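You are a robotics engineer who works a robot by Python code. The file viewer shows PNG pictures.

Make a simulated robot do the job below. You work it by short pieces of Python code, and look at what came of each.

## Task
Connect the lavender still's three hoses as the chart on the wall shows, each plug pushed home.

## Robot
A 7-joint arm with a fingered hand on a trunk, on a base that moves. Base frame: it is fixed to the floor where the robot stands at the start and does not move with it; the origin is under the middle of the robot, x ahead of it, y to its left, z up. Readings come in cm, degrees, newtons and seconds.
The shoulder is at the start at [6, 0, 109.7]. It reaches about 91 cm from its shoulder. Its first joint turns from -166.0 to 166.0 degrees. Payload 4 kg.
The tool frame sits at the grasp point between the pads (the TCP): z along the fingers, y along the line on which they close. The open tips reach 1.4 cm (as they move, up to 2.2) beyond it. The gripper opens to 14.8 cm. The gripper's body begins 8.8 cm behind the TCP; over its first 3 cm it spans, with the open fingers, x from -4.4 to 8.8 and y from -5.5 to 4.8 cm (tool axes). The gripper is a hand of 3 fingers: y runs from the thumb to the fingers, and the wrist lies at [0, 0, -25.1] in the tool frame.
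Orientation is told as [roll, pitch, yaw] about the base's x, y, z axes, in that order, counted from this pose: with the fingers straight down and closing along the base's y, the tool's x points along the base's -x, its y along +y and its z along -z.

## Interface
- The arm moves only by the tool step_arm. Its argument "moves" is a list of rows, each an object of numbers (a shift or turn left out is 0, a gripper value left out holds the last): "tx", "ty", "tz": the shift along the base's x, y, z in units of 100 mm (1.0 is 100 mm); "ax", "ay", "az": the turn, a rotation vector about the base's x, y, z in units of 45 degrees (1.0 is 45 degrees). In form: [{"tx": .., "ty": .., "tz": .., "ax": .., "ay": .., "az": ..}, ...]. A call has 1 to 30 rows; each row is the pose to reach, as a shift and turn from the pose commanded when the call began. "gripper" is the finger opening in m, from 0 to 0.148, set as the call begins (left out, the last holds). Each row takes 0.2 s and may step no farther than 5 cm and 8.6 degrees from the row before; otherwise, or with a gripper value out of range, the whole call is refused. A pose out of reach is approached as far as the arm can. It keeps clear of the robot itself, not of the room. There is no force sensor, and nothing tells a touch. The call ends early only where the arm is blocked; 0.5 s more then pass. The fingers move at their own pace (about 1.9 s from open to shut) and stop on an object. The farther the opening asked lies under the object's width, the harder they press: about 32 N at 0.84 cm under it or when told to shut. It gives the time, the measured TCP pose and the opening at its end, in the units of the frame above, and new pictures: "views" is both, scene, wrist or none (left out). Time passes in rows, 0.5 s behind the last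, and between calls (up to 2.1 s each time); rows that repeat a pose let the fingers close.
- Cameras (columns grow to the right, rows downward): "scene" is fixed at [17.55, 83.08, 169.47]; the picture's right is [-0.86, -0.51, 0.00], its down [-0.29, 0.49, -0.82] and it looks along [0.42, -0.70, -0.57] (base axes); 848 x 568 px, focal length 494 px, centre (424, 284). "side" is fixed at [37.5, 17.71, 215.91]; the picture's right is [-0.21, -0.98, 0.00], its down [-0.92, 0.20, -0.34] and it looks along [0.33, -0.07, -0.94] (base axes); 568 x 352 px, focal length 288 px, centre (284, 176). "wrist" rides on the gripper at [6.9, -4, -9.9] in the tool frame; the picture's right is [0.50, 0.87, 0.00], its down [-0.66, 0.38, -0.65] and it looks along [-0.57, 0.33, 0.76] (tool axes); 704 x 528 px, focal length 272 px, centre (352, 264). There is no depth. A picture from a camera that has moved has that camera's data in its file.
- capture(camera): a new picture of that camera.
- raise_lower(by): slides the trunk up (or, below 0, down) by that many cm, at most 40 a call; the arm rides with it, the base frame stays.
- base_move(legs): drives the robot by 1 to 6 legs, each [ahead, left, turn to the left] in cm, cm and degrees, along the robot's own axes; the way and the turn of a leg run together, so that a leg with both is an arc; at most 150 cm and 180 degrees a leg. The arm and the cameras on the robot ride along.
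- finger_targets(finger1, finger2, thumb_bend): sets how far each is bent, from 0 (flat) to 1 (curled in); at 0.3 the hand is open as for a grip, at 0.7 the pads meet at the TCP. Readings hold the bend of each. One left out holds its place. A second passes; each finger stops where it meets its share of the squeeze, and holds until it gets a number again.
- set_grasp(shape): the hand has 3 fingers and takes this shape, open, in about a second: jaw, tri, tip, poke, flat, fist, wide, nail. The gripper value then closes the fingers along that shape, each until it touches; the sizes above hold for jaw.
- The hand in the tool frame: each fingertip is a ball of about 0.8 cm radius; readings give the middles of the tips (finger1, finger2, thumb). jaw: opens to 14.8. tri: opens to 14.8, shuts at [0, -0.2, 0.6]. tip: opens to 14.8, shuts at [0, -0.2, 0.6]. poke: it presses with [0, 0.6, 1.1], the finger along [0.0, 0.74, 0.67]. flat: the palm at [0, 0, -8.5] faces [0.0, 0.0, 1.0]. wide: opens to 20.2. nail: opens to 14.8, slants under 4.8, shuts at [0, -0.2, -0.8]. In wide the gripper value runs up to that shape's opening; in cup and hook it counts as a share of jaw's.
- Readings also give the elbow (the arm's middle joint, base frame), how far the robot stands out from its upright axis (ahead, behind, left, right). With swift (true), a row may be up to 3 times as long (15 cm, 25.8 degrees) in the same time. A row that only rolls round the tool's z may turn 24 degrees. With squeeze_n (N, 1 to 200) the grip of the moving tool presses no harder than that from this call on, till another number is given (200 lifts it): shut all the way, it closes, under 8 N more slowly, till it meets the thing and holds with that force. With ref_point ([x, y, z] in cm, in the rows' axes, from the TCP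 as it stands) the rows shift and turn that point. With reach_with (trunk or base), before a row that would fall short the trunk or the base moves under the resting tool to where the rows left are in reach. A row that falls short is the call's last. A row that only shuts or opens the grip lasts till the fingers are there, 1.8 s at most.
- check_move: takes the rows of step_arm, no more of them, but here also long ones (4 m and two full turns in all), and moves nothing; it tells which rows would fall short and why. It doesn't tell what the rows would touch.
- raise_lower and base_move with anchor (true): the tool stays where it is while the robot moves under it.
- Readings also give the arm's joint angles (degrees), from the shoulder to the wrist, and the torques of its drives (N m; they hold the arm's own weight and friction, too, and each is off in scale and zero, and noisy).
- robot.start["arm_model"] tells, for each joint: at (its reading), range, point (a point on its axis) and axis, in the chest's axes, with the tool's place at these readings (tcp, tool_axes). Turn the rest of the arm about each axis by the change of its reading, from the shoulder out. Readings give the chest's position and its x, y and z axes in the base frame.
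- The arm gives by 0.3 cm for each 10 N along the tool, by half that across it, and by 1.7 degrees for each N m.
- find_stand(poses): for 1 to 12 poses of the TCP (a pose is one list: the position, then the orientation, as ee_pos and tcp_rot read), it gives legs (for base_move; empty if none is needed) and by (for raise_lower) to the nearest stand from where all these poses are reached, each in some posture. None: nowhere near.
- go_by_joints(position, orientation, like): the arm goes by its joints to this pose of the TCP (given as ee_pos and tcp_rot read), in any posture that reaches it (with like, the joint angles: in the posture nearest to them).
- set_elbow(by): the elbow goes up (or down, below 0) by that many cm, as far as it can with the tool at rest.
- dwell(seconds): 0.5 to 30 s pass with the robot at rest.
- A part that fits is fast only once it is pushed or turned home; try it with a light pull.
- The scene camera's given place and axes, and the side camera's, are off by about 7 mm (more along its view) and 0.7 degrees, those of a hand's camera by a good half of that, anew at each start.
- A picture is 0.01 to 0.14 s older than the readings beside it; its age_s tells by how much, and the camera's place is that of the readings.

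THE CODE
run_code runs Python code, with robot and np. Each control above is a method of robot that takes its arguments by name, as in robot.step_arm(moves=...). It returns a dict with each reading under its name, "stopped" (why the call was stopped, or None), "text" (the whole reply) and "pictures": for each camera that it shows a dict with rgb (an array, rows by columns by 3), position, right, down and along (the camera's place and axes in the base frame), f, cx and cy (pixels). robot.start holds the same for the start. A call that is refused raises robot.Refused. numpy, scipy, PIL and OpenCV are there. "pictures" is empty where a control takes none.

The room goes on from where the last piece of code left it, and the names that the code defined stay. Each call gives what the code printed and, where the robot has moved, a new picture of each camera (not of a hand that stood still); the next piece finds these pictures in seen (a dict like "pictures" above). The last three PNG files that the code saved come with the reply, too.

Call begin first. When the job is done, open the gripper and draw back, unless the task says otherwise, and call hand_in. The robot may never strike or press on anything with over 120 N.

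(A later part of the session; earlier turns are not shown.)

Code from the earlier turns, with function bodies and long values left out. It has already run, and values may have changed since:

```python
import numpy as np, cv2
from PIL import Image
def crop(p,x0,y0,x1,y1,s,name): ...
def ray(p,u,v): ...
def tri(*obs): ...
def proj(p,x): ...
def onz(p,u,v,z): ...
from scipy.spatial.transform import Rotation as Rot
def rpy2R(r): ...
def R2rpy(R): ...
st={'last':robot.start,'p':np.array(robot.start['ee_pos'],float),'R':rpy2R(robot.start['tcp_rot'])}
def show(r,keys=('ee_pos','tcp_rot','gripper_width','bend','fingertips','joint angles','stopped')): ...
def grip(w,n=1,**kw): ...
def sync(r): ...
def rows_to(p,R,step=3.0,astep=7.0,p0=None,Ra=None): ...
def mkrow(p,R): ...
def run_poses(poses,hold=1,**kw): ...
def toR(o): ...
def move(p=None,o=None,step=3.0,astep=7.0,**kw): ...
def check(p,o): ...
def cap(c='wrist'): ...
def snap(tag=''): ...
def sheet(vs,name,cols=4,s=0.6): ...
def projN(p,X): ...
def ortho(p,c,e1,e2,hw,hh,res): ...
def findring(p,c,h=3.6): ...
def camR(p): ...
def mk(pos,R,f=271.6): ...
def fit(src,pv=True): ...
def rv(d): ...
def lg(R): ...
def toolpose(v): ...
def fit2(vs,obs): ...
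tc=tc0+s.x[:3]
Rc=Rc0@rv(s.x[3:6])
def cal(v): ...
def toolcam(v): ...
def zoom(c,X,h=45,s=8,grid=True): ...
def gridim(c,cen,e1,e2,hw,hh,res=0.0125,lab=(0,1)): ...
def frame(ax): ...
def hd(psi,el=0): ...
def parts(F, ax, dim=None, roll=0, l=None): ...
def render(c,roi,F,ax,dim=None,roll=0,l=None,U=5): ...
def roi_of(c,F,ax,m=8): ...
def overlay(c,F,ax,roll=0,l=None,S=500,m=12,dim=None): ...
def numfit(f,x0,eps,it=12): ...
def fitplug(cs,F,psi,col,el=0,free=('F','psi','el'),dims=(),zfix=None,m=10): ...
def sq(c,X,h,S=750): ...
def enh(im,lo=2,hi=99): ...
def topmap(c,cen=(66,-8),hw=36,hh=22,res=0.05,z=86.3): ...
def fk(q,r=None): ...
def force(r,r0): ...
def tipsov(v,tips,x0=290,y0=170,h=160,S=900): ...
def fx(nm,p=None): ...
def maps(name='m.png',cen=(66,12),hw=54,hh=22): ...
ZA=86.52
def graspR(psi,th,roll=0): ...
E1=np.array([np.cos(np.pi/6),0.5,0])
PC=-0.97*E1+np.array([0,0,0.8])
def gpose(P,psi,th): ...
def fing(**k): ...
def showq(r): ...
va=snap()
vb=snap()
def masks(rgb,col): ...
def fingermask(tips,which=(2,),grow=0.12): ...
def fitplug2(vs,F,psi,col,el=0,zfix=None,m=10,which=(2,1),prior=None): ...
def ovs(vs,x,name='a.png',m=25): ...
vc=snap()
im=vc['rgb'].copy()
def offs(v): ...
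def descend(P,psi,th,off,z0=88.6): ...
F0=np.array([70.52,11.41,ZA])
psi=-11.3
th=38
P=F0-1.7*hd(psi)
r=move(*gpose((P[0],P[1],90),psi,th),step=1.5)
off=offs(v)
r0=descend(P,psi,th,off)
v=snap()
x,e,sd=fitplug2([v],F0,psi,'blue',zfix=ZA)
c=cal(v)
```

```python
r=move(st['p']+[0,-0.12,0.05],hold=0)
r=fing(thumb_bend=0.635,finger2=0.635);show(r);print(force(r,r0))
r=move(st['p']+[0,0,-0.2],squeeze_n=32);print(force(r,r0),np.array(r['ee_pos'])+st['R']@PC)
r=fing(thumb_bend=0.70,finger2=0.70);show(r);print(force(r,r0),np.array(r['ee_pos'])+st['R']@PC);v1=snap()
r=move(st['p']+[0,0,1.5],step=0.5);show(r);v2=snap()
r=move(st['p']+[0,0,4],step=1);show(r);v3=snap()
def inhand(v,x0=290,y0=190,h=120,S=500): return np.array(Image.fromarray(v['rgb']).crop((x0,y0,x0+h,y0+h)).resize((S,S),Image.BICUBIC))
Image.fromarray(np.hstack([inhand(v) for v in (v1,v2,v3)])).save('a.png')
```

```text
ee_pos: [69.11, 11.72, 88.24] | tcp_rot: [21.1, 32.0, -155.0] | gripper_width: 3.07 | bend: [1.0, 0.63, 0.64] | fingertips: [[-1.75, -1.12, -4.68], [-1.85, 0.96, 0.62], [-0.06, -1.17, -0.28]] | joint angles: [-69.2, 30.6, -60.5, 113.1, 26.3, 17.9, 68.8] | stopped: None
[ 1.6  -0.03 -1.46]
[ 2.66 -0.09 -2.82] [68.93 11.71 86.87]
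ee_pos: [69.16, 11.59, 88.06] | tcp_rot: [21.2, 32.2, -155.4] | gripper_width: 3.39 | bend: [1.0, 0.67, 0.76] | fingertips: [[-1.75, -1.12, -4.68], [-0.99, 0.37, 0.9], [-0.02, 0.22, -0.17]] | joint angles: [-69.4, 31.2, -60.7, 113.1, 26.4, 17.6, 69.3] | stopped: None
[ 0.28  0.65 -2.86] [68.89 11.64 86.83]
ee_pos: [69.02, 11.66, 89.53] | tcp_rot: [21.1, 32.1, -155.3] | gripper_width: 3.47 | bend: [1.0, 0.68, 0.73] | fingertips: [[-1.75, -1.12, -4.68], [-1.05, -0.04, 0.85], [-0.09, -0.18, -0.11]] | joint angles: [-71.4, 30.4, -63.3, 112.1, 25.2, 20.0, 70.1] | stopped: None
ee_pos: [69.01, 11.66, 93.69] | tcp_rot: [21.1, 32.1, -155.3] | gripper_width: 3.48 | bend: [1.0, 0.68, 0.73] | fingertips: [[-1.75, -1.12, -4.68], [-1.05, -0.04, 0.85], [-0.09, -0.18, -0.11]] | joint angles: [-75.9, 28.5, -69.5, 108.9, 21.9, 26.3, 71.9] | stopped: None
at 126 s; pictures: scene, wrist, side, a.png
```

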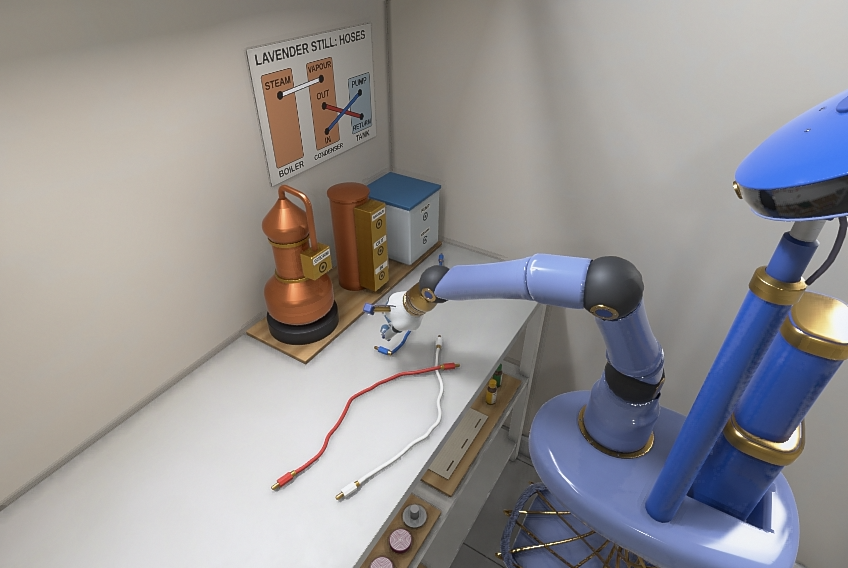

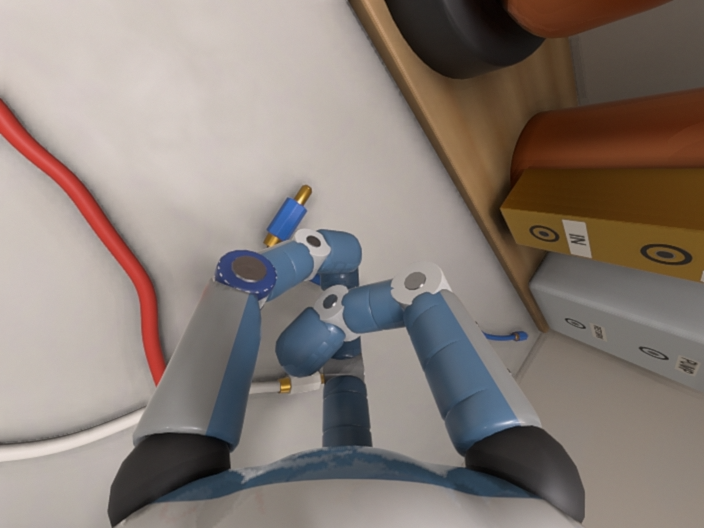

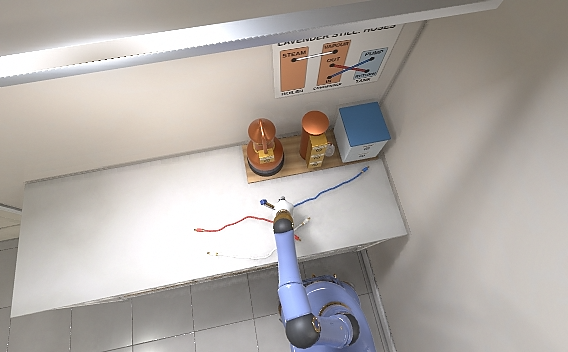

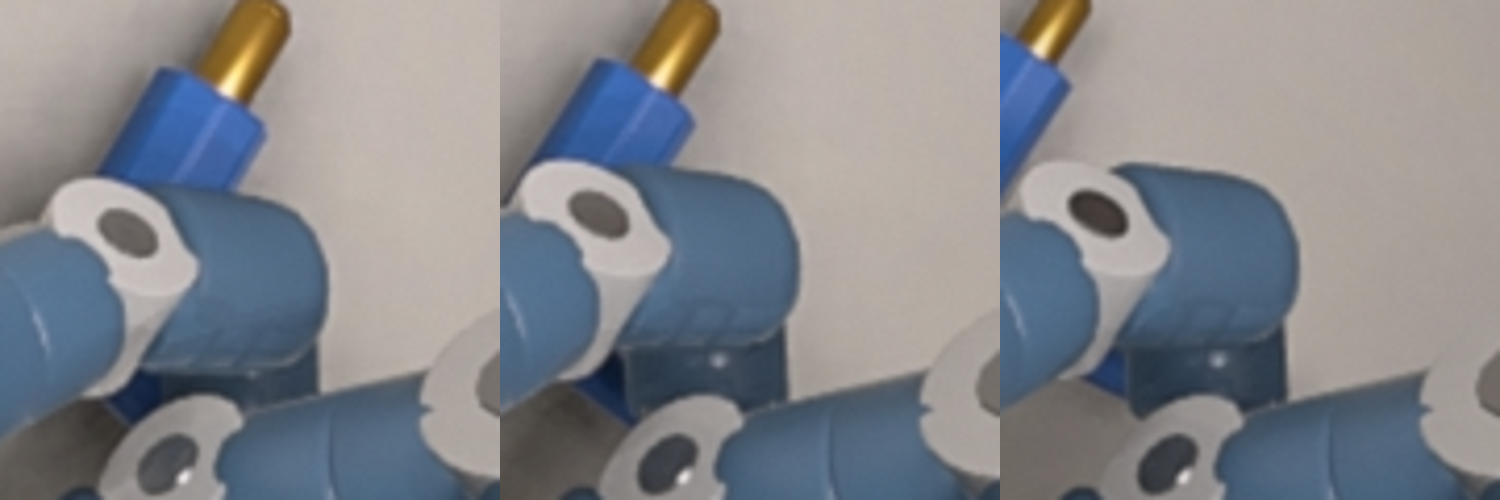

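```python
def tt(**k):
    r=fing(**k);r=robot.dwell(seconds=0.6);st['last']=r;print(k,r['bend'],r['fingertips']);return r
tt(thumb_bend=0.55,finger2=0.55)
for b in (0.58,0.61,0.635,0.65,0.665): tt(thumb_bend=b,finger2=b)
tt(thumb_bend=0.55,finger2=0.55)
tt(finger1=0.5)
for b in (0.58,0.61,0.635,0.65,0.665): tt(thumb_bend=b,finger2=b)
```

```text
{'thumb_bend': 0.55, 'finger2': 0.55} [1.0, 0.55, 0.56] [[-1.75, -1.12, -4.68], [-3.04, 1.85, 0.67], [-0.1, -2.82, 0.01]]
{'thumb_bend': 0.58, 'finger2': 0.58} [1.0, 0.57, 0.59] [[-1.75, -1.12, -4.68], [-2.7, 1.63, 0.61], [0.03, -2.43, -0.03]]
{'thumb_bend': 0.61, 'finger2': 0.61} [1.0, 0.61, 0.62] [[-1.75, -1.12, -4.68], [-2.24, 1.19, 0.59], [-0.01, -1.71, -0.04]]
{'thumb_bend': 0.635, 'finger2': 0.635} [1.0, 0.63, 0.64] [[-1.75, -1.12, -4.68], [-1.81, 1.08, 0.59], [0.01, -1.41, -0.01]]
{'thumb_bend': 0.65, 'finger2': 0.65} [1.0, 0.65, 0.67] [[-1.75, -1.12, -4.68], [-1.52, 0.89, 0.64], [-0.01, -1.07, 0.15]]
{'thumb_bend': 0.665, 'finger2': 0.665} [1.0, 0.66, 0.67] [[-1.75, -1.12, -4.68], [-1.26, 0.76, 0.6], [0.0, -1.0, 0.05]]
{'thumb_bend': 0.55, 'finger2': 0.55} [1.0, 0.55, 0.57] [[-1.75, -1.12, -4.68], [-2.98, 1.69, 0.58], [-0.03, -2.68, -0.03]]
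{'finger1': 0.5} [0.5, 0.55, 0.55] [[3.73, 2.27, 0.61], [-2.98, 1.69, 0.58], [-0.01, -3.63, 0.6]]
{'thumb_bend': 0.58, 'finger2': 0.58} [0.5, 0.57, 0.57] [[3.93, 2.15, 0.6], [-2.86, 1.58, 0.6], [0.02, -3.24, 0.52]]
{'thumb_bend': 0.61, 'finger2': 0.61} [0.5, 0.61, 0.61] [[3.93, 2.15, 0.6], [-2.02, 1.27, 0.63], [0.03, -2.5, 0.62]]
{'thumb_bend': 0.635, 'finger2': 0.635} [0.5, 0.63, 0.63] [[3.93, 2.15, 0.6], [-1.8, 1.03, 0.62], [0.05, -2.07, 0.7]]
{'thumb_bend': 0.65, 'finger2': 0.65} [0.5, 0.65, 0.65] [[3.93, 2.15, 0.6], [-1.45, 0.84, 0.57], [-0.04, -1.69, 0.63]]
{'thumb_bend': 0.665, 'finger2': 0.665} [0.5, 0.66, 0.66] [[3.93, 2.15, 0.6], [-1.27, 0.86, 0.66], [0.02, -1.53, 0.61]]
at 146 s; pictures: scene, wrist, side
```

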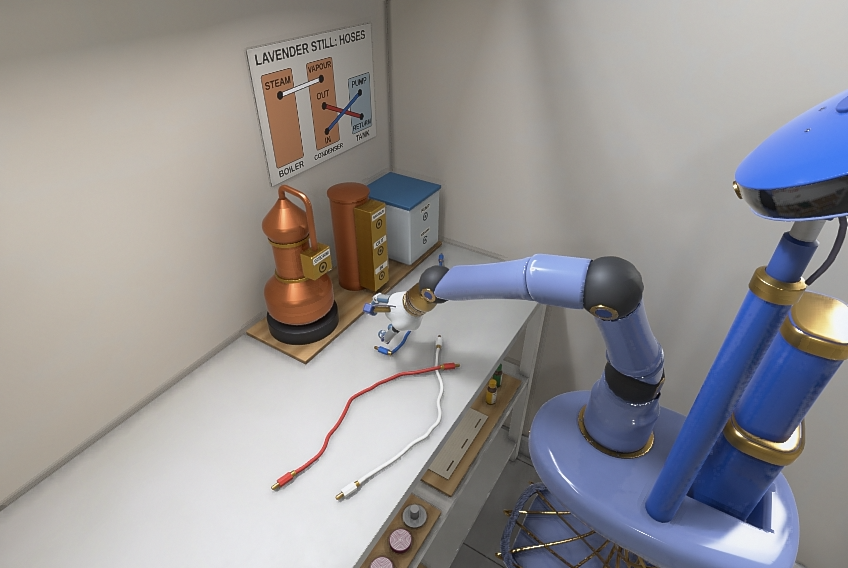

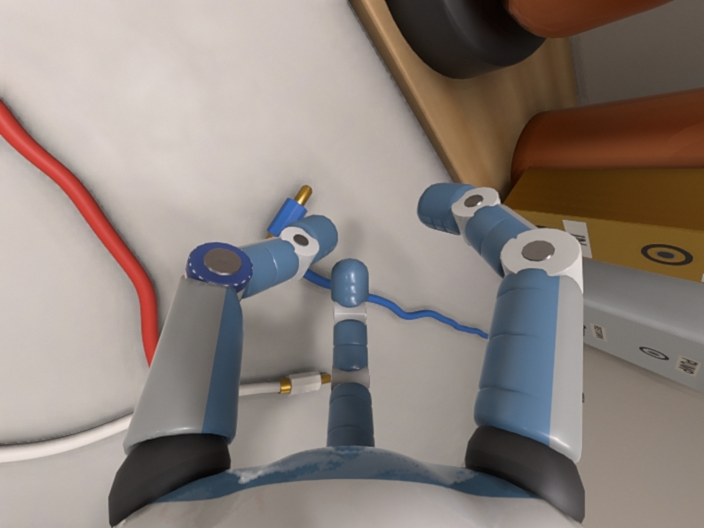

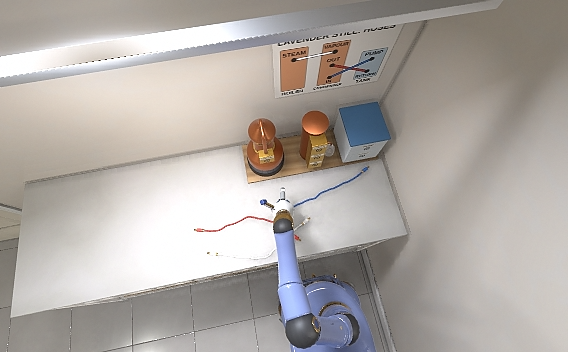

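```python
r=move((66,9,97),(0,0,-150));r=move((66,5,94),(0,0,-75));r=move((66,3,93),(0,0,0));showq(r)
r=fing(finger1=0.64,finger2=0.64);r=fing(thumb_bend=1.0);r=robot.dwell(seconds=1)
r=move((70,8,95));v=snap()
Image.fromarray(topmap(cal(v),(68,5),12,8,0.02,86.2)).save('a.png')
```

```text
[66.14, 3.04, 92.92] [-0.1, 0.0, 0.3] q [-18.9, 27.7, -22.0, 81.1, 10.3, 73.1, -94.2] elbow [33.95, 4.96, 123.92] trunk [-39.2, 19.8] None
at 158 s; pictures: scene, wrist, side, a.png
```

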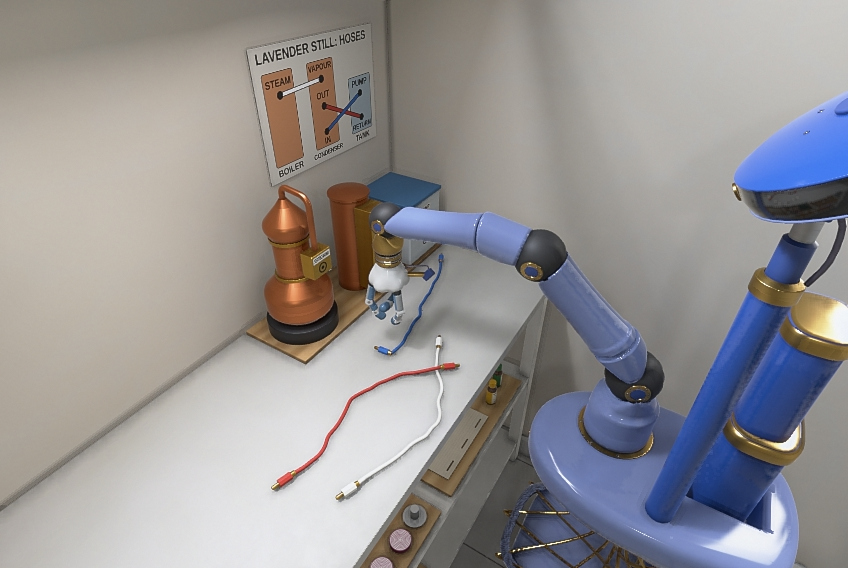

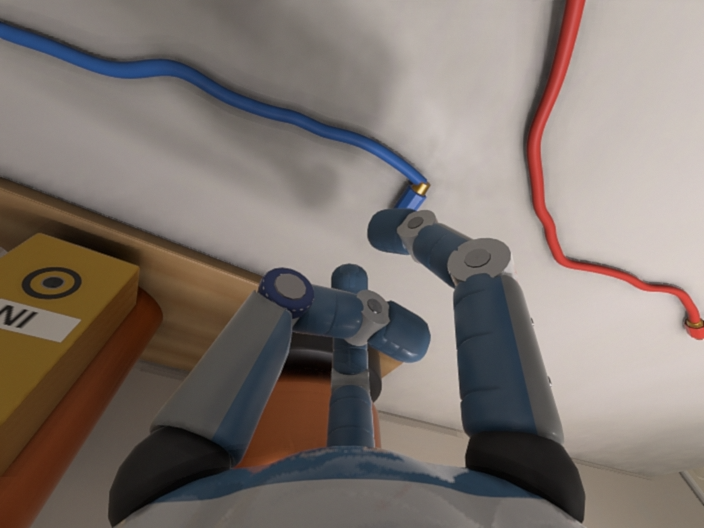

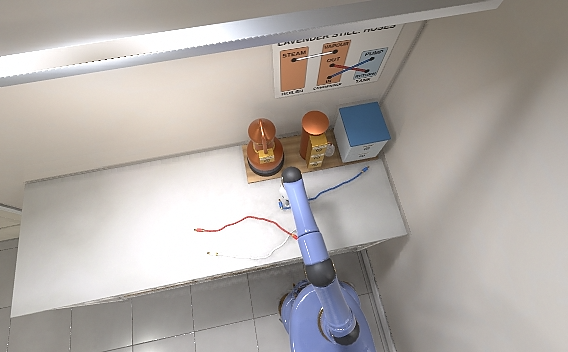

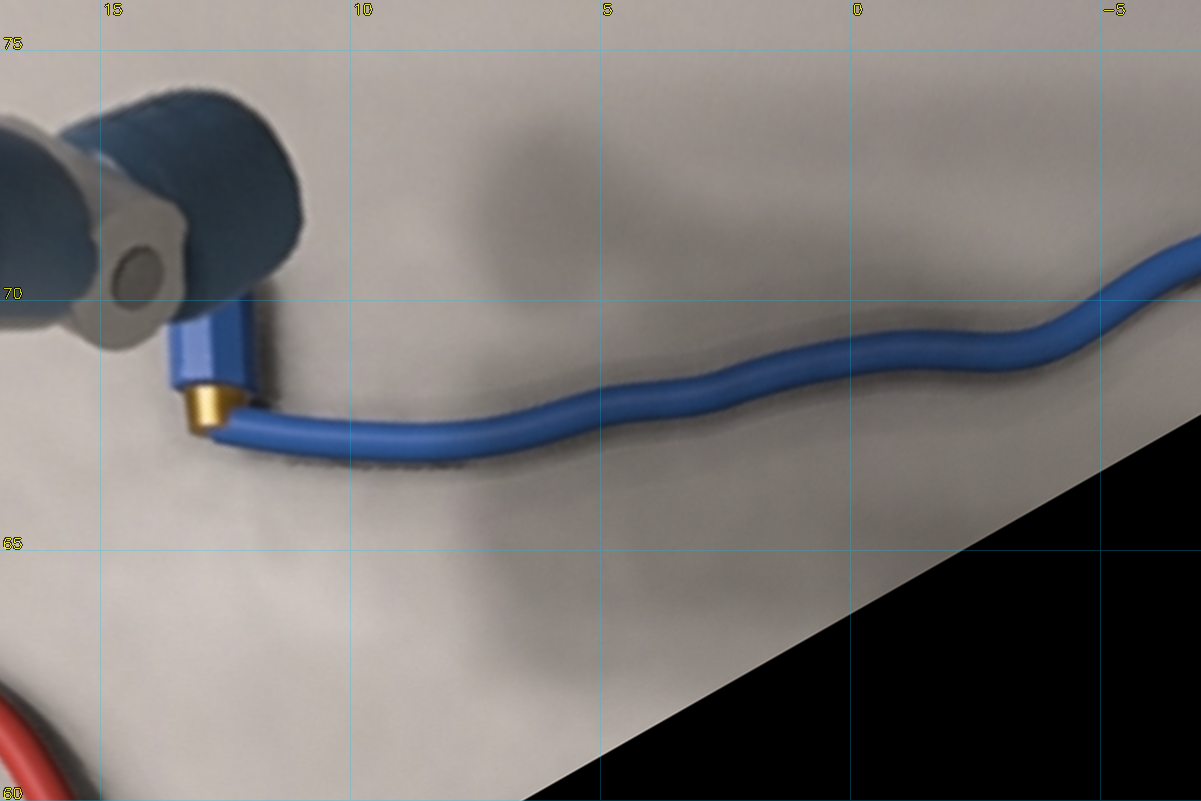

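```python
def hosepinch(P,yaw,z=87.72,op=0.64):
    R=rpy2R((0,0,yaw));t=np.array([P[0],P[1],0.])-R@np.array([0,0.65,0])-np.array([0.1,0,0])
    move(t+[0,0,92],R);r0=move(t+[0,0,89],step=1.5)
    for zz in (88.3,87.95,z):
        r=move(t+[0,0,zz]);F=force(r,r0)
        if np.linalg.norm(F)>6: print('force',zz,F);break
    robot.step_arm(moves=[{'tx':0}],squeeze_n=12)
    r=fing(finger1=0.70,finger2=0.70);print(r['fingertips'][:2],force(r,r0));return r
print(check((73,45,90),(25,-25,0)))
hosepinch((67.2,8.5),0)
r=move(st['p']+[0,0,2],step=0.7)
r=move((72,20,91),(10,-10,0),step=1.5);showq(r)
r=move((73,45,90.5),(25,-25,0),step=1.5);showq(r)
maps()
```

```text
every row is in reach
fingertips at the last pose, as now bent (base frame): [[71.7, 46.1, 89.1], [74.6, 46.1, 90.5], [71.2, 46.0, 94.1]]
[[1.04, 0.41, 0.72], [-0.87, 0.41, 0.71]] [-0.37 -1.35 -3.44]
[72.21, 20.05, 90.86] [9.8, -10.1, 0.2] q [-26.4, 35.4, -15.1, 72.4, 17.7, 61.9, -83.1] elbow [36.62, 8.96, 120.99] trunk [-39.2, 19.8] None
[73.02, 45.0, 90.39] [24.8, -25.1, 0.0] q [-41.5, 45.8, -10.2, 60.9, 21.1, 40.9, -71.2] elbow [36.39, 17.05, 116.37] trunk [-39.2, 19.8] None
at 171 s; pictures: scene, wrist, side, m.png
```

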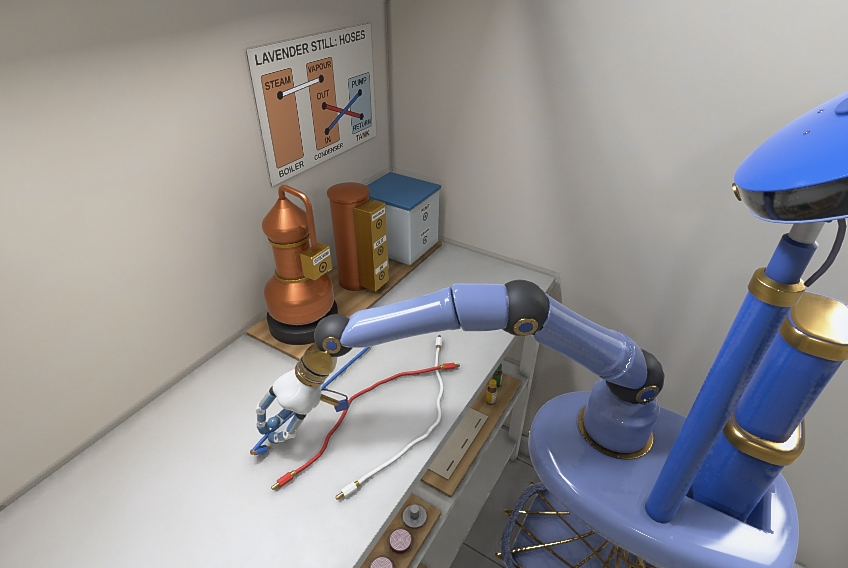

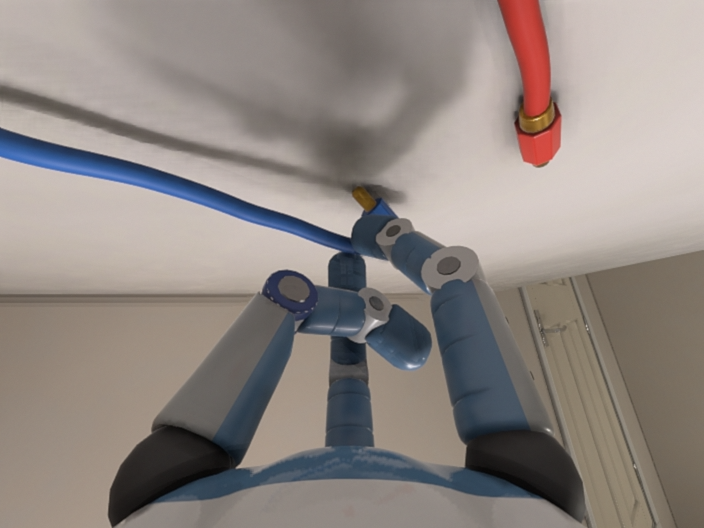

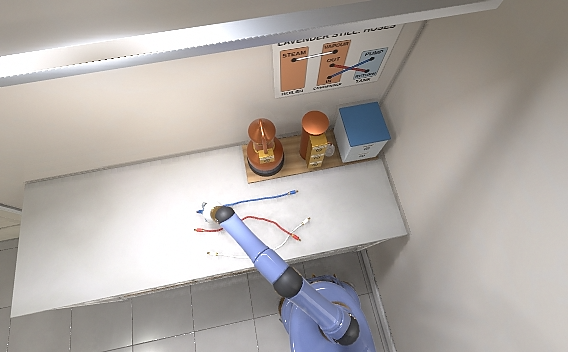

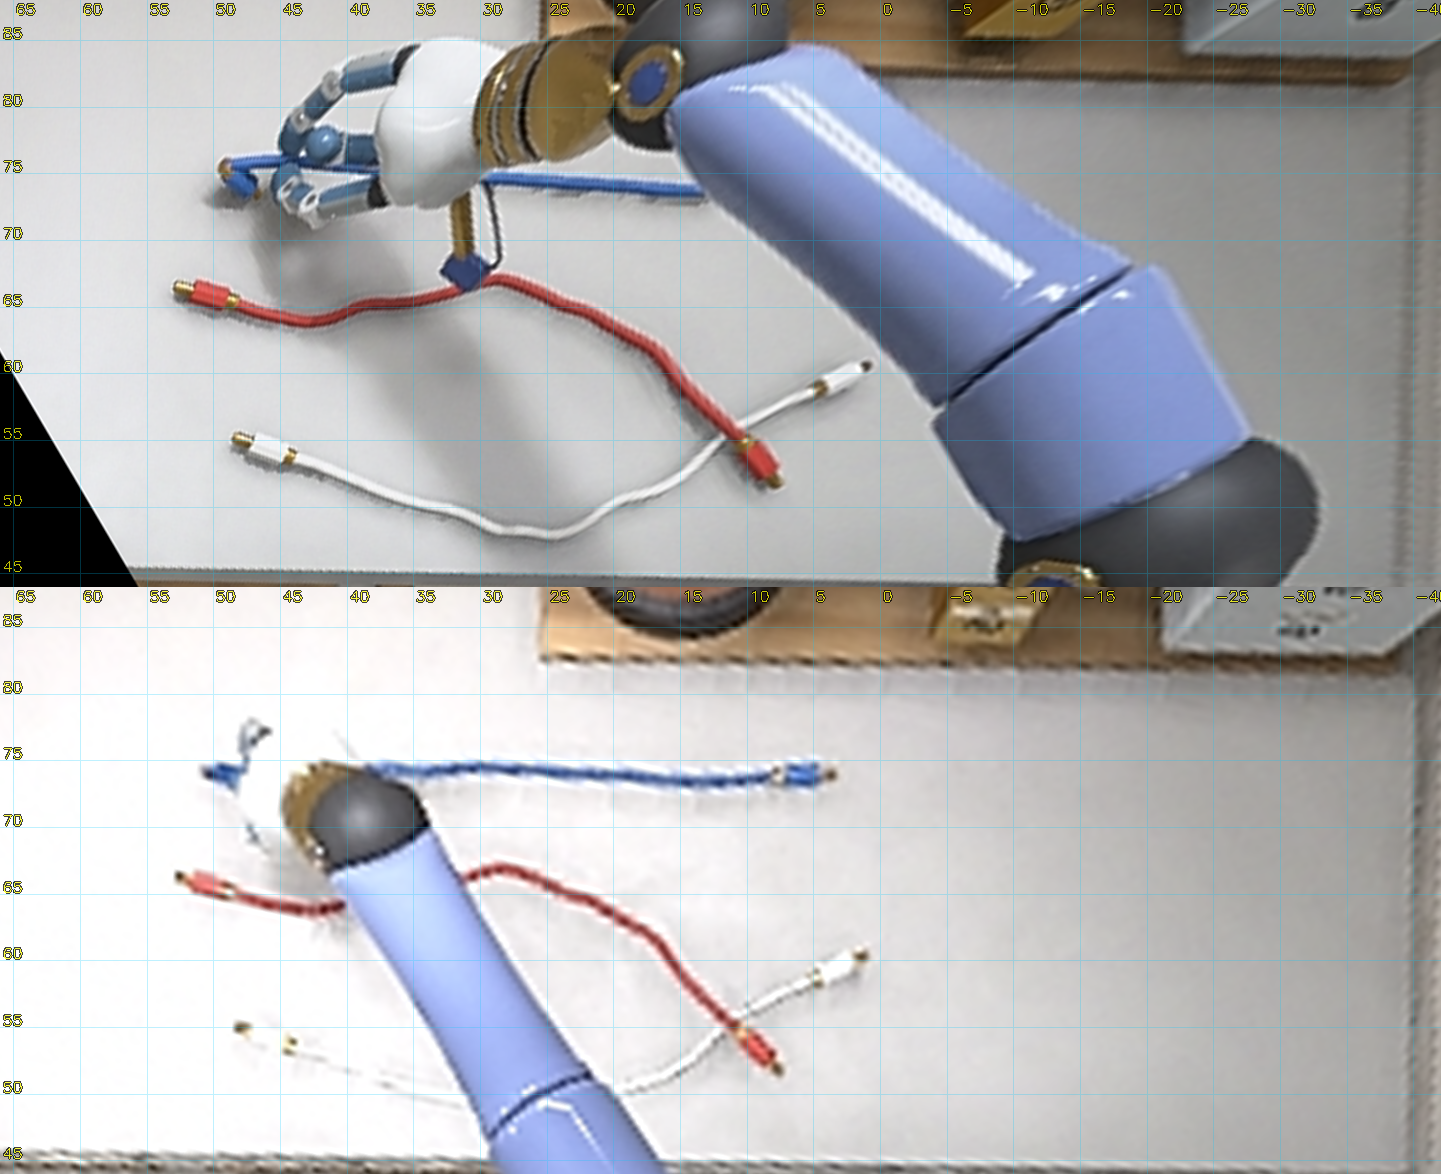

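```python
r=move((73,43.5,88.6),(25,-22,0),step=0.7)
r=fing(finger1=0.63,finger2=0.63)
r=move((72,42,97),(20,-20,0),step=2)
r=move((62,16,96),(0,0,0));v=snap();showq(r)
Image.fromarray(topmap(cal(v),(58,12),14,10,0.02,86.6)).save('a.png');maps()
```

```text
[62.15, 15.96, 95.89] [0.1, -0.2, -0.1] q [-34.1, 23.8, -20.7, 81.1, 8.4, 76.4, -77.1] elbow [30.68, 8.22, 125.22] trunk [-39.2, 19.8] None
at 178 s; pictures: scene, wrist, side, a.png, m.png
```

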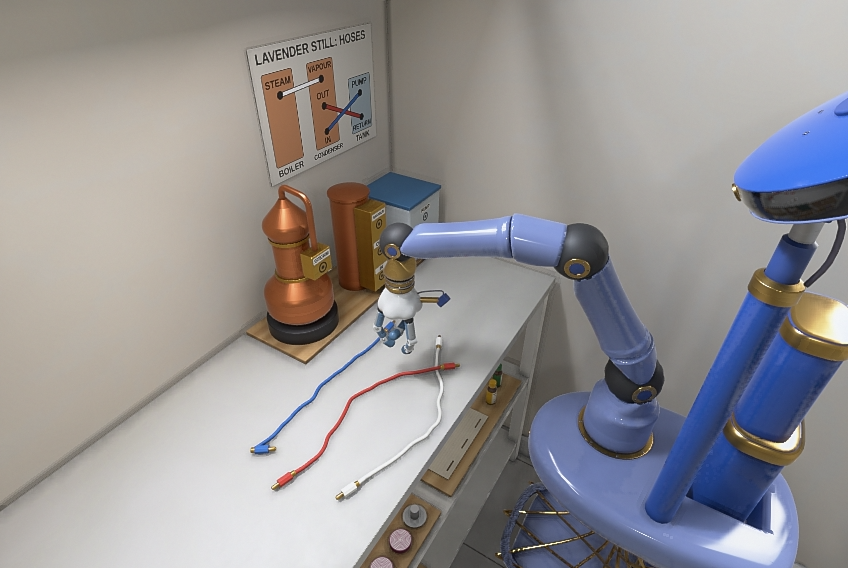

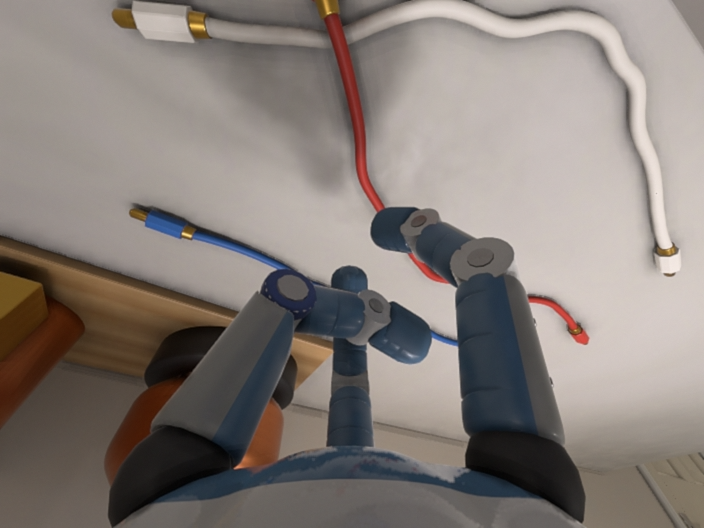

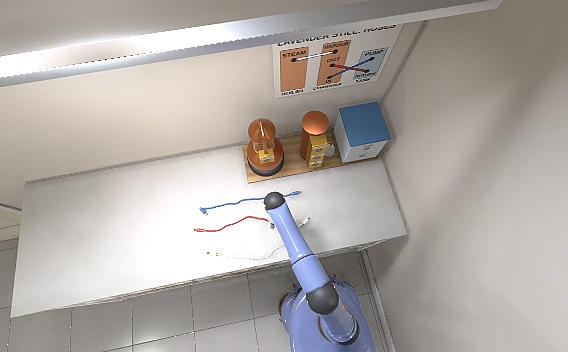

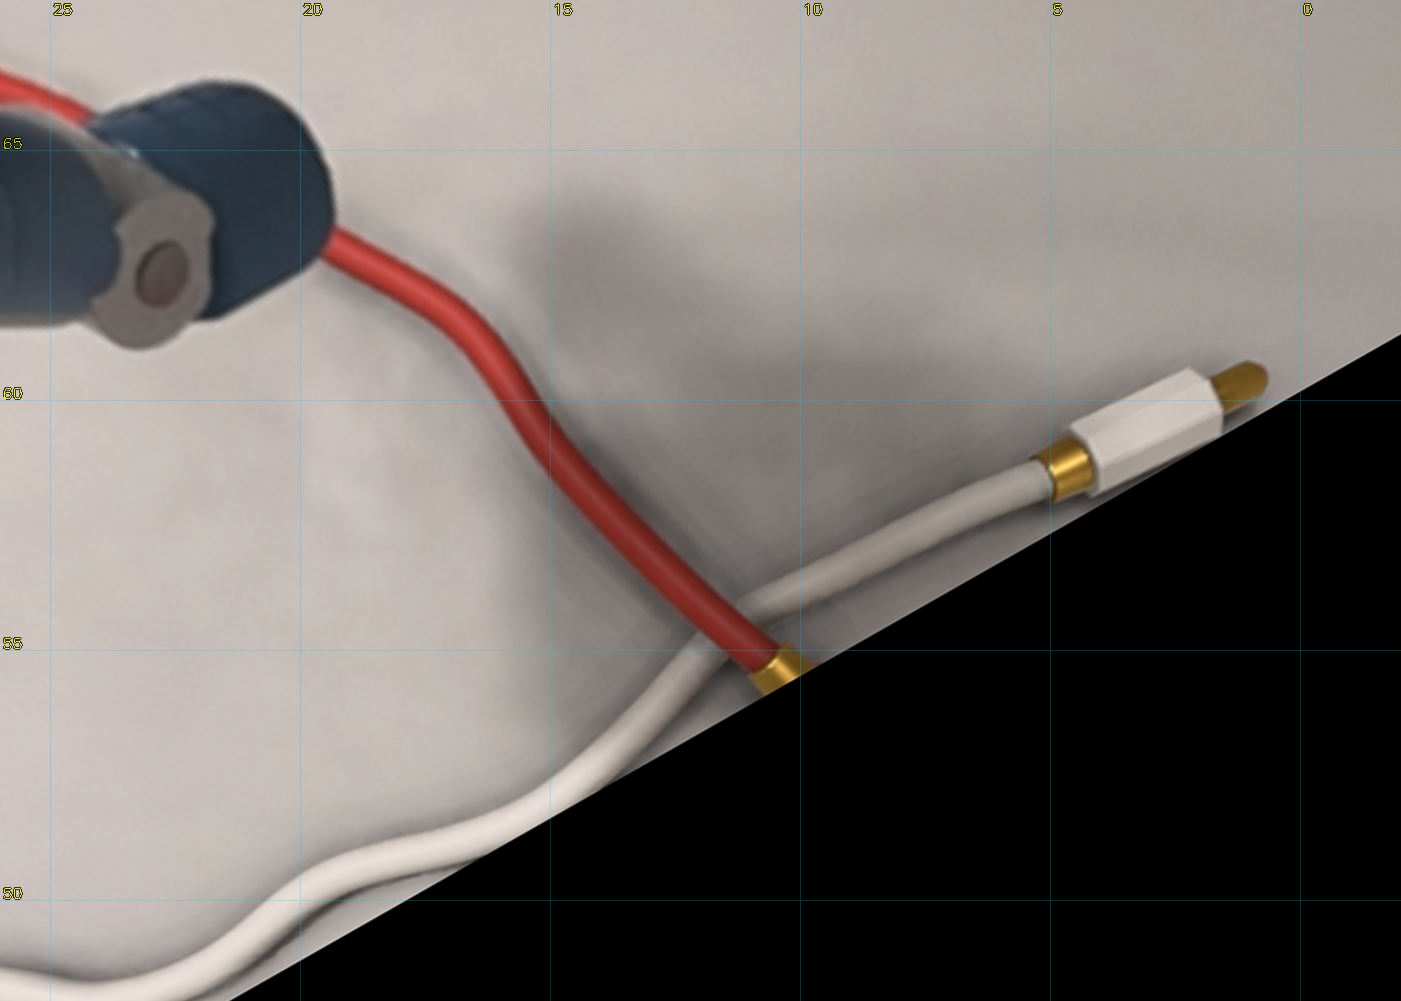

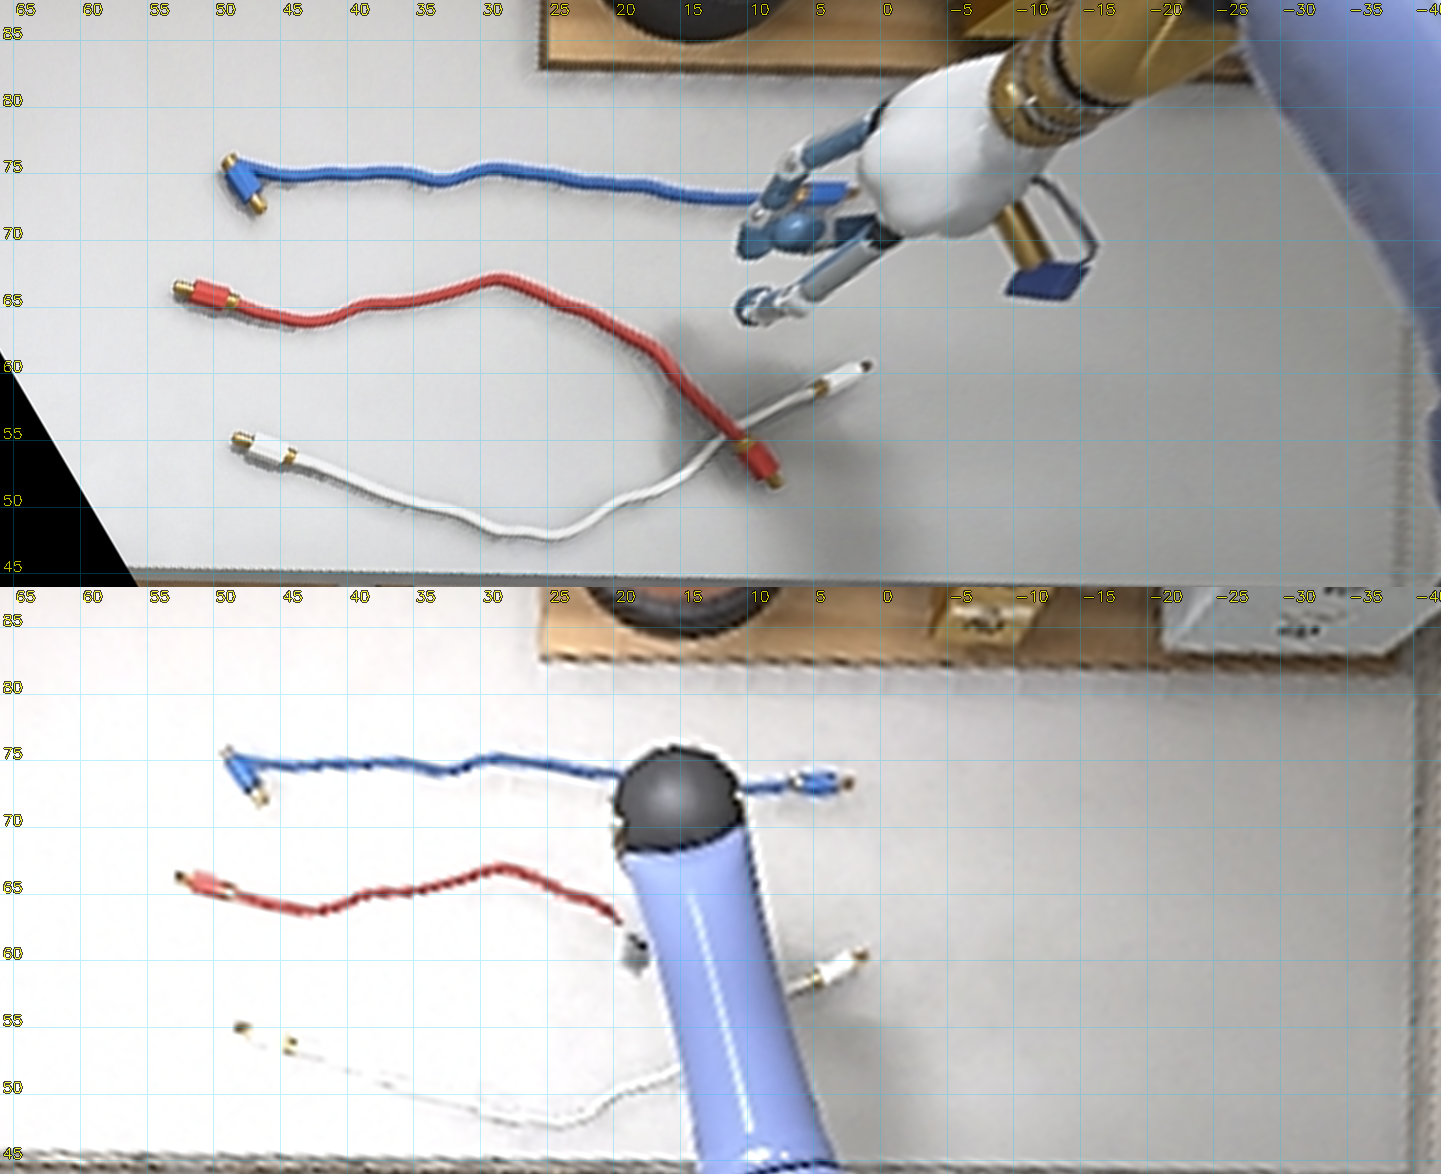

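```python
def vpose(P,yaw):
    R=rpy2R((0,0,yaw));return np.array(P,float)-R@np.array([0,0.97,0.8]),R
r=fing(finger1=0.615,finger2=0.615)
Pc=np.array([52.47,8.43,86.46])-1.3*hd(-136.2,-12)
r=move(*vpose((Pc[0],Pc[1],91),-46));showq(r);v=snap();off=offs(v);print(off)
x,e,sd=fitplug2([v],(52.47,8.43,86.46),-136.2,'red',el=-12,which=(0,1),prior=lambda x:[(x[2]-86.48)*100,(x[4]+12)*2]);print(x,e,sd)
Pc=x[:3]-1.3*hd(x[3],x[4])
r0=move(vpose((Pc[0],Pc[1],88.2),-46)[0]-off,step=1.2)
for z in (87.4,87.05,86.88):
    r=move(vpose((Pc[0],Pc[1],z),-46)[0]-off);F=force(r,r0);print(z,F)
    if F[2]<-5: break
v0=snap()
robot.step_arm(moves=[{'tx':0}],squeeze_n=32)
r=fing(finger1=0.69,finger2=0.69);show(r);print(force(r,r0));v1=snap()
r=move(st['p']+[0,0,1.5],step=0.5);show(r);v2=snap()
r=move(st['p']+[0,0,4],step=1);show(r);v3=snap()
Image.fromarray(np.hstack([inhand(v,280,170,130,450) for v in (v0,v1,v2,v3)])).save('a.png')
```

```text
[52.84, 8.54, 91.64] [-0.2, -0.2, -46.2] q [-39.6, 7.4, -28.3, 111.3, 3.6, 62.2, -34.0] elbow [22.93, 3.42, 128.47] trunk [-39.2, 19.8] None
[ 0.06 -0.07 -0.14]
[  52.57    8.37   86.48 -131.78  -11.93] 4.3885297971880295 [0.02 0.02 0.01 0.79 0.49]
87.4 [ 0.93 -0.09 -2.53]
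87.05 [ 1.28 -0.14 -2.22]
86.88 [-0.27 -0.51  0.02]
ee_pos: [52.73, 8.69, 87.74] | tcp_rot: [-0.3, -0.2, -46.1] | gripper_width: 3.9 | bend: [0.67, 0.66, 1.0] | fingertips: [[1.22, 0.39, 0.75], [-1.31, 0.45, 0.72], [0.07, 2.85, -3.8]] | joint angles: [-42.2, 10.9, -31.5, 115.3, 6.5, 55.7, -36.5] | stopped: None
[ 0.08 -0.64 -2.5 ]
ee_pos: [52.78, 8.69, 89.2] | tcp_rot: [-0.3, -0.2, -46.1] | gripper_width: 3.88 | bend: [0.66, 0.66, 1.0] | fingertips: [[1.19, 0.44, 0.73], [-1.4, 0.55, 0.7], [0.07, 2.85, -3.8]] | joint angles: [-42.4, 9.7, -31.5, 113.9, 5.6, 58.1, -35.7] | stopped: None
ee_pos: [52.69, 8.8, 93.32] | tcp_rot: [-0.3, -0.2, -46.1] | gripper_width: 3.87 | bend: [0.66, 0.66, 1.0] | fingertips: [[1.19, 0.44, 0.73], [-1.4, 0.55, 0.7], [-0.04, 2.93, -3.86]] | joint angles: [-42.8, 6.5, -31.1, 109.6, 3.4, 65.0, -33.7] | stopped: None
at 188 s; pictures: scene, wrist, side, a.png
```

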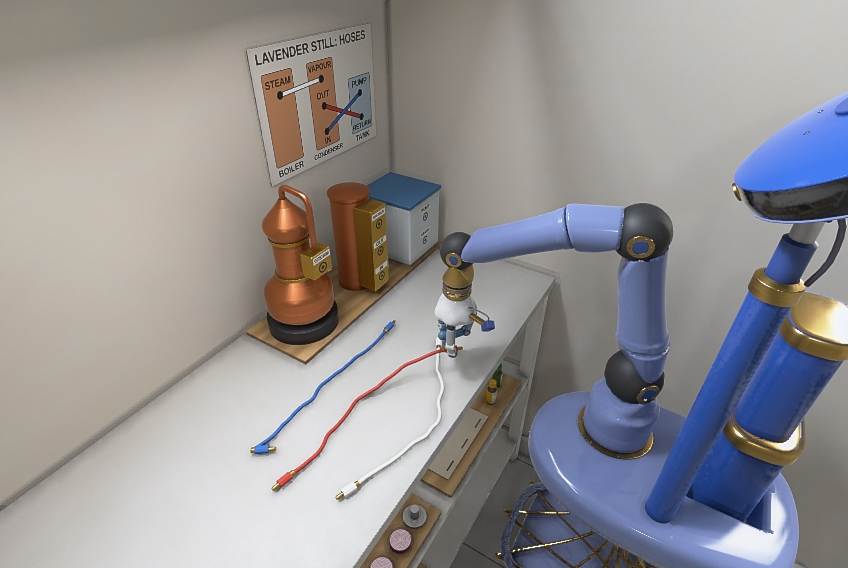

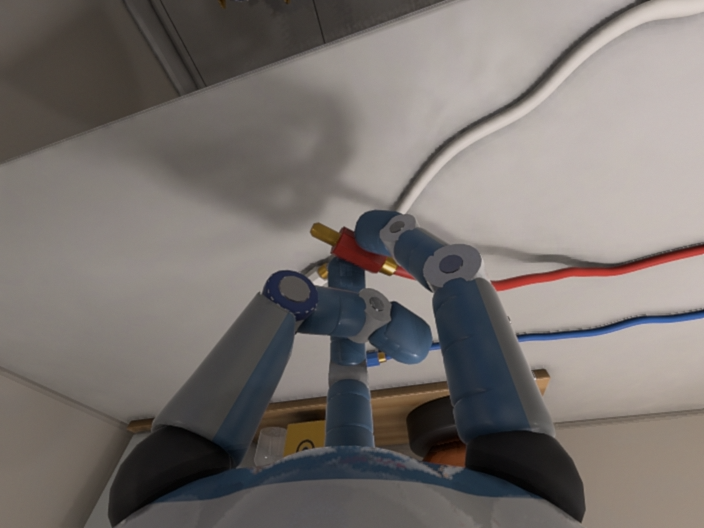

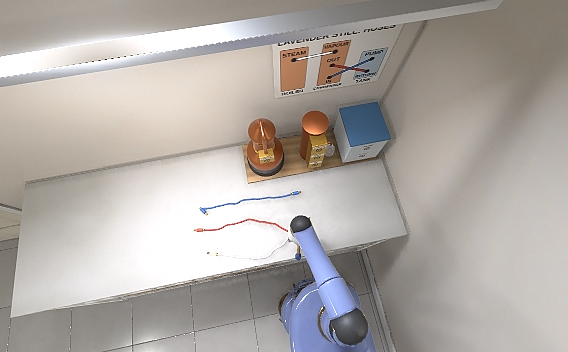

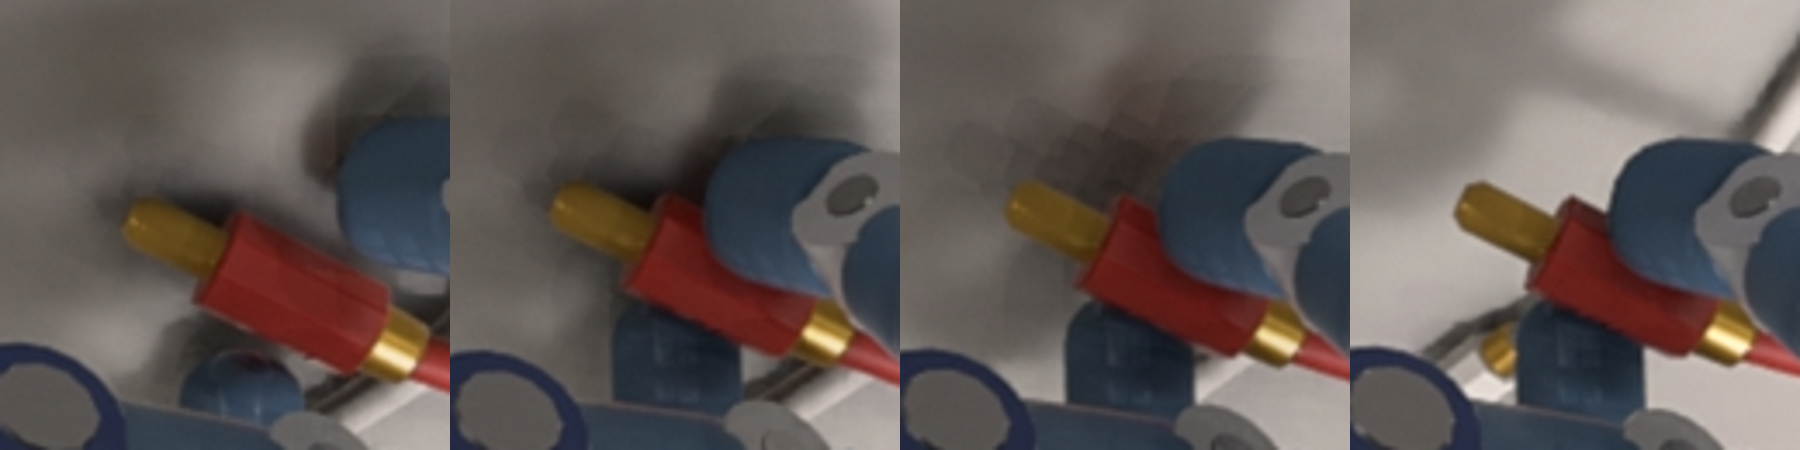

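```python
r=move(*vpose((60,5,93),-20),step=1.5);showq(r)
r=move(*vpose((65,-4,92),5),step=1.5);showq(r)
R=Rot.from_rotvec(np.radians(-10)*np.cross([0,0,1],hd(-75))).as_matrix()@rpy2R((0,0,15))
r=move(np.array([66.5,-15,89.5])-R@np.array([0,0.97,0.8]),R,step=1.5);showq(r);v=snap();r0=r
for z in (88.3,87.6,87.2,87.0,86.85):
    r=move(np.array([66.5,-15,z+0.1])-R@np.array([0,0.97,0.8]),step=1);F=force(r,r0);print(z,F)
    if z==87.6: r0=r
    if z<87.6 and F[2]<-4: break
r=fing(finger1=0.62,finger2=0.62);show(r)
r=move(st['p']+[0,0,6],step=1.5)
maps()
```

```text
[59.92, 4.04, 93.8] [-0.3, 0.1, -20.1] q [-29.8, 17.4, -29.8, 95.5, 8.8, 69.7, -71.9] elbow [28.39, 4.8, 126.8] trunk [-39.2, 19.8] None
[65.24, -4.87, 92.7] [-0.2, 0.1, 5.1] q [-14.2, 27.3, -27.9, 83.3, 12.8, 72.6, -110.2] elbow [34.12, 2.96, 124.22] trunk [-39.2, 19.8] None
[66.78, -15.86, 90.49] [-10.4, -0.2, 15.1] q [-6.0, 31.1, -27.9, 82.4, 6.1, 63.9, -125.4] elbow [36.37, 0.44, 122.84] trunk [-39.2, 19.8] None
88.3 [-0.78  0.33  0.55]
87.6 [ 0.96 -0.34 -0.96]
87.2 [-1.52  0.6   1.26]
87.0 [-1.58  0.67  1.46]
86.85 [-1.89  0.76 -0.43]
ee_pos: [66.76, -15.64, 88.11] | tcp_rot: [-10.2, -0.2, 15.1] | gripper_width: 3.99 | bend: [0.64, 0.64, 1.0] | fingertips: [[1.5, 0.7, 1.02], [-1.52, 0.74, 0.88], [0.0, 2.91, -3.92]] | joint angles: [-5.9, 32.4, -27.2, 84.7, 6.4, 60.5, -125.1] | stopped: None
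at 201 s; pictures: scene, wrist, side, m.png
```

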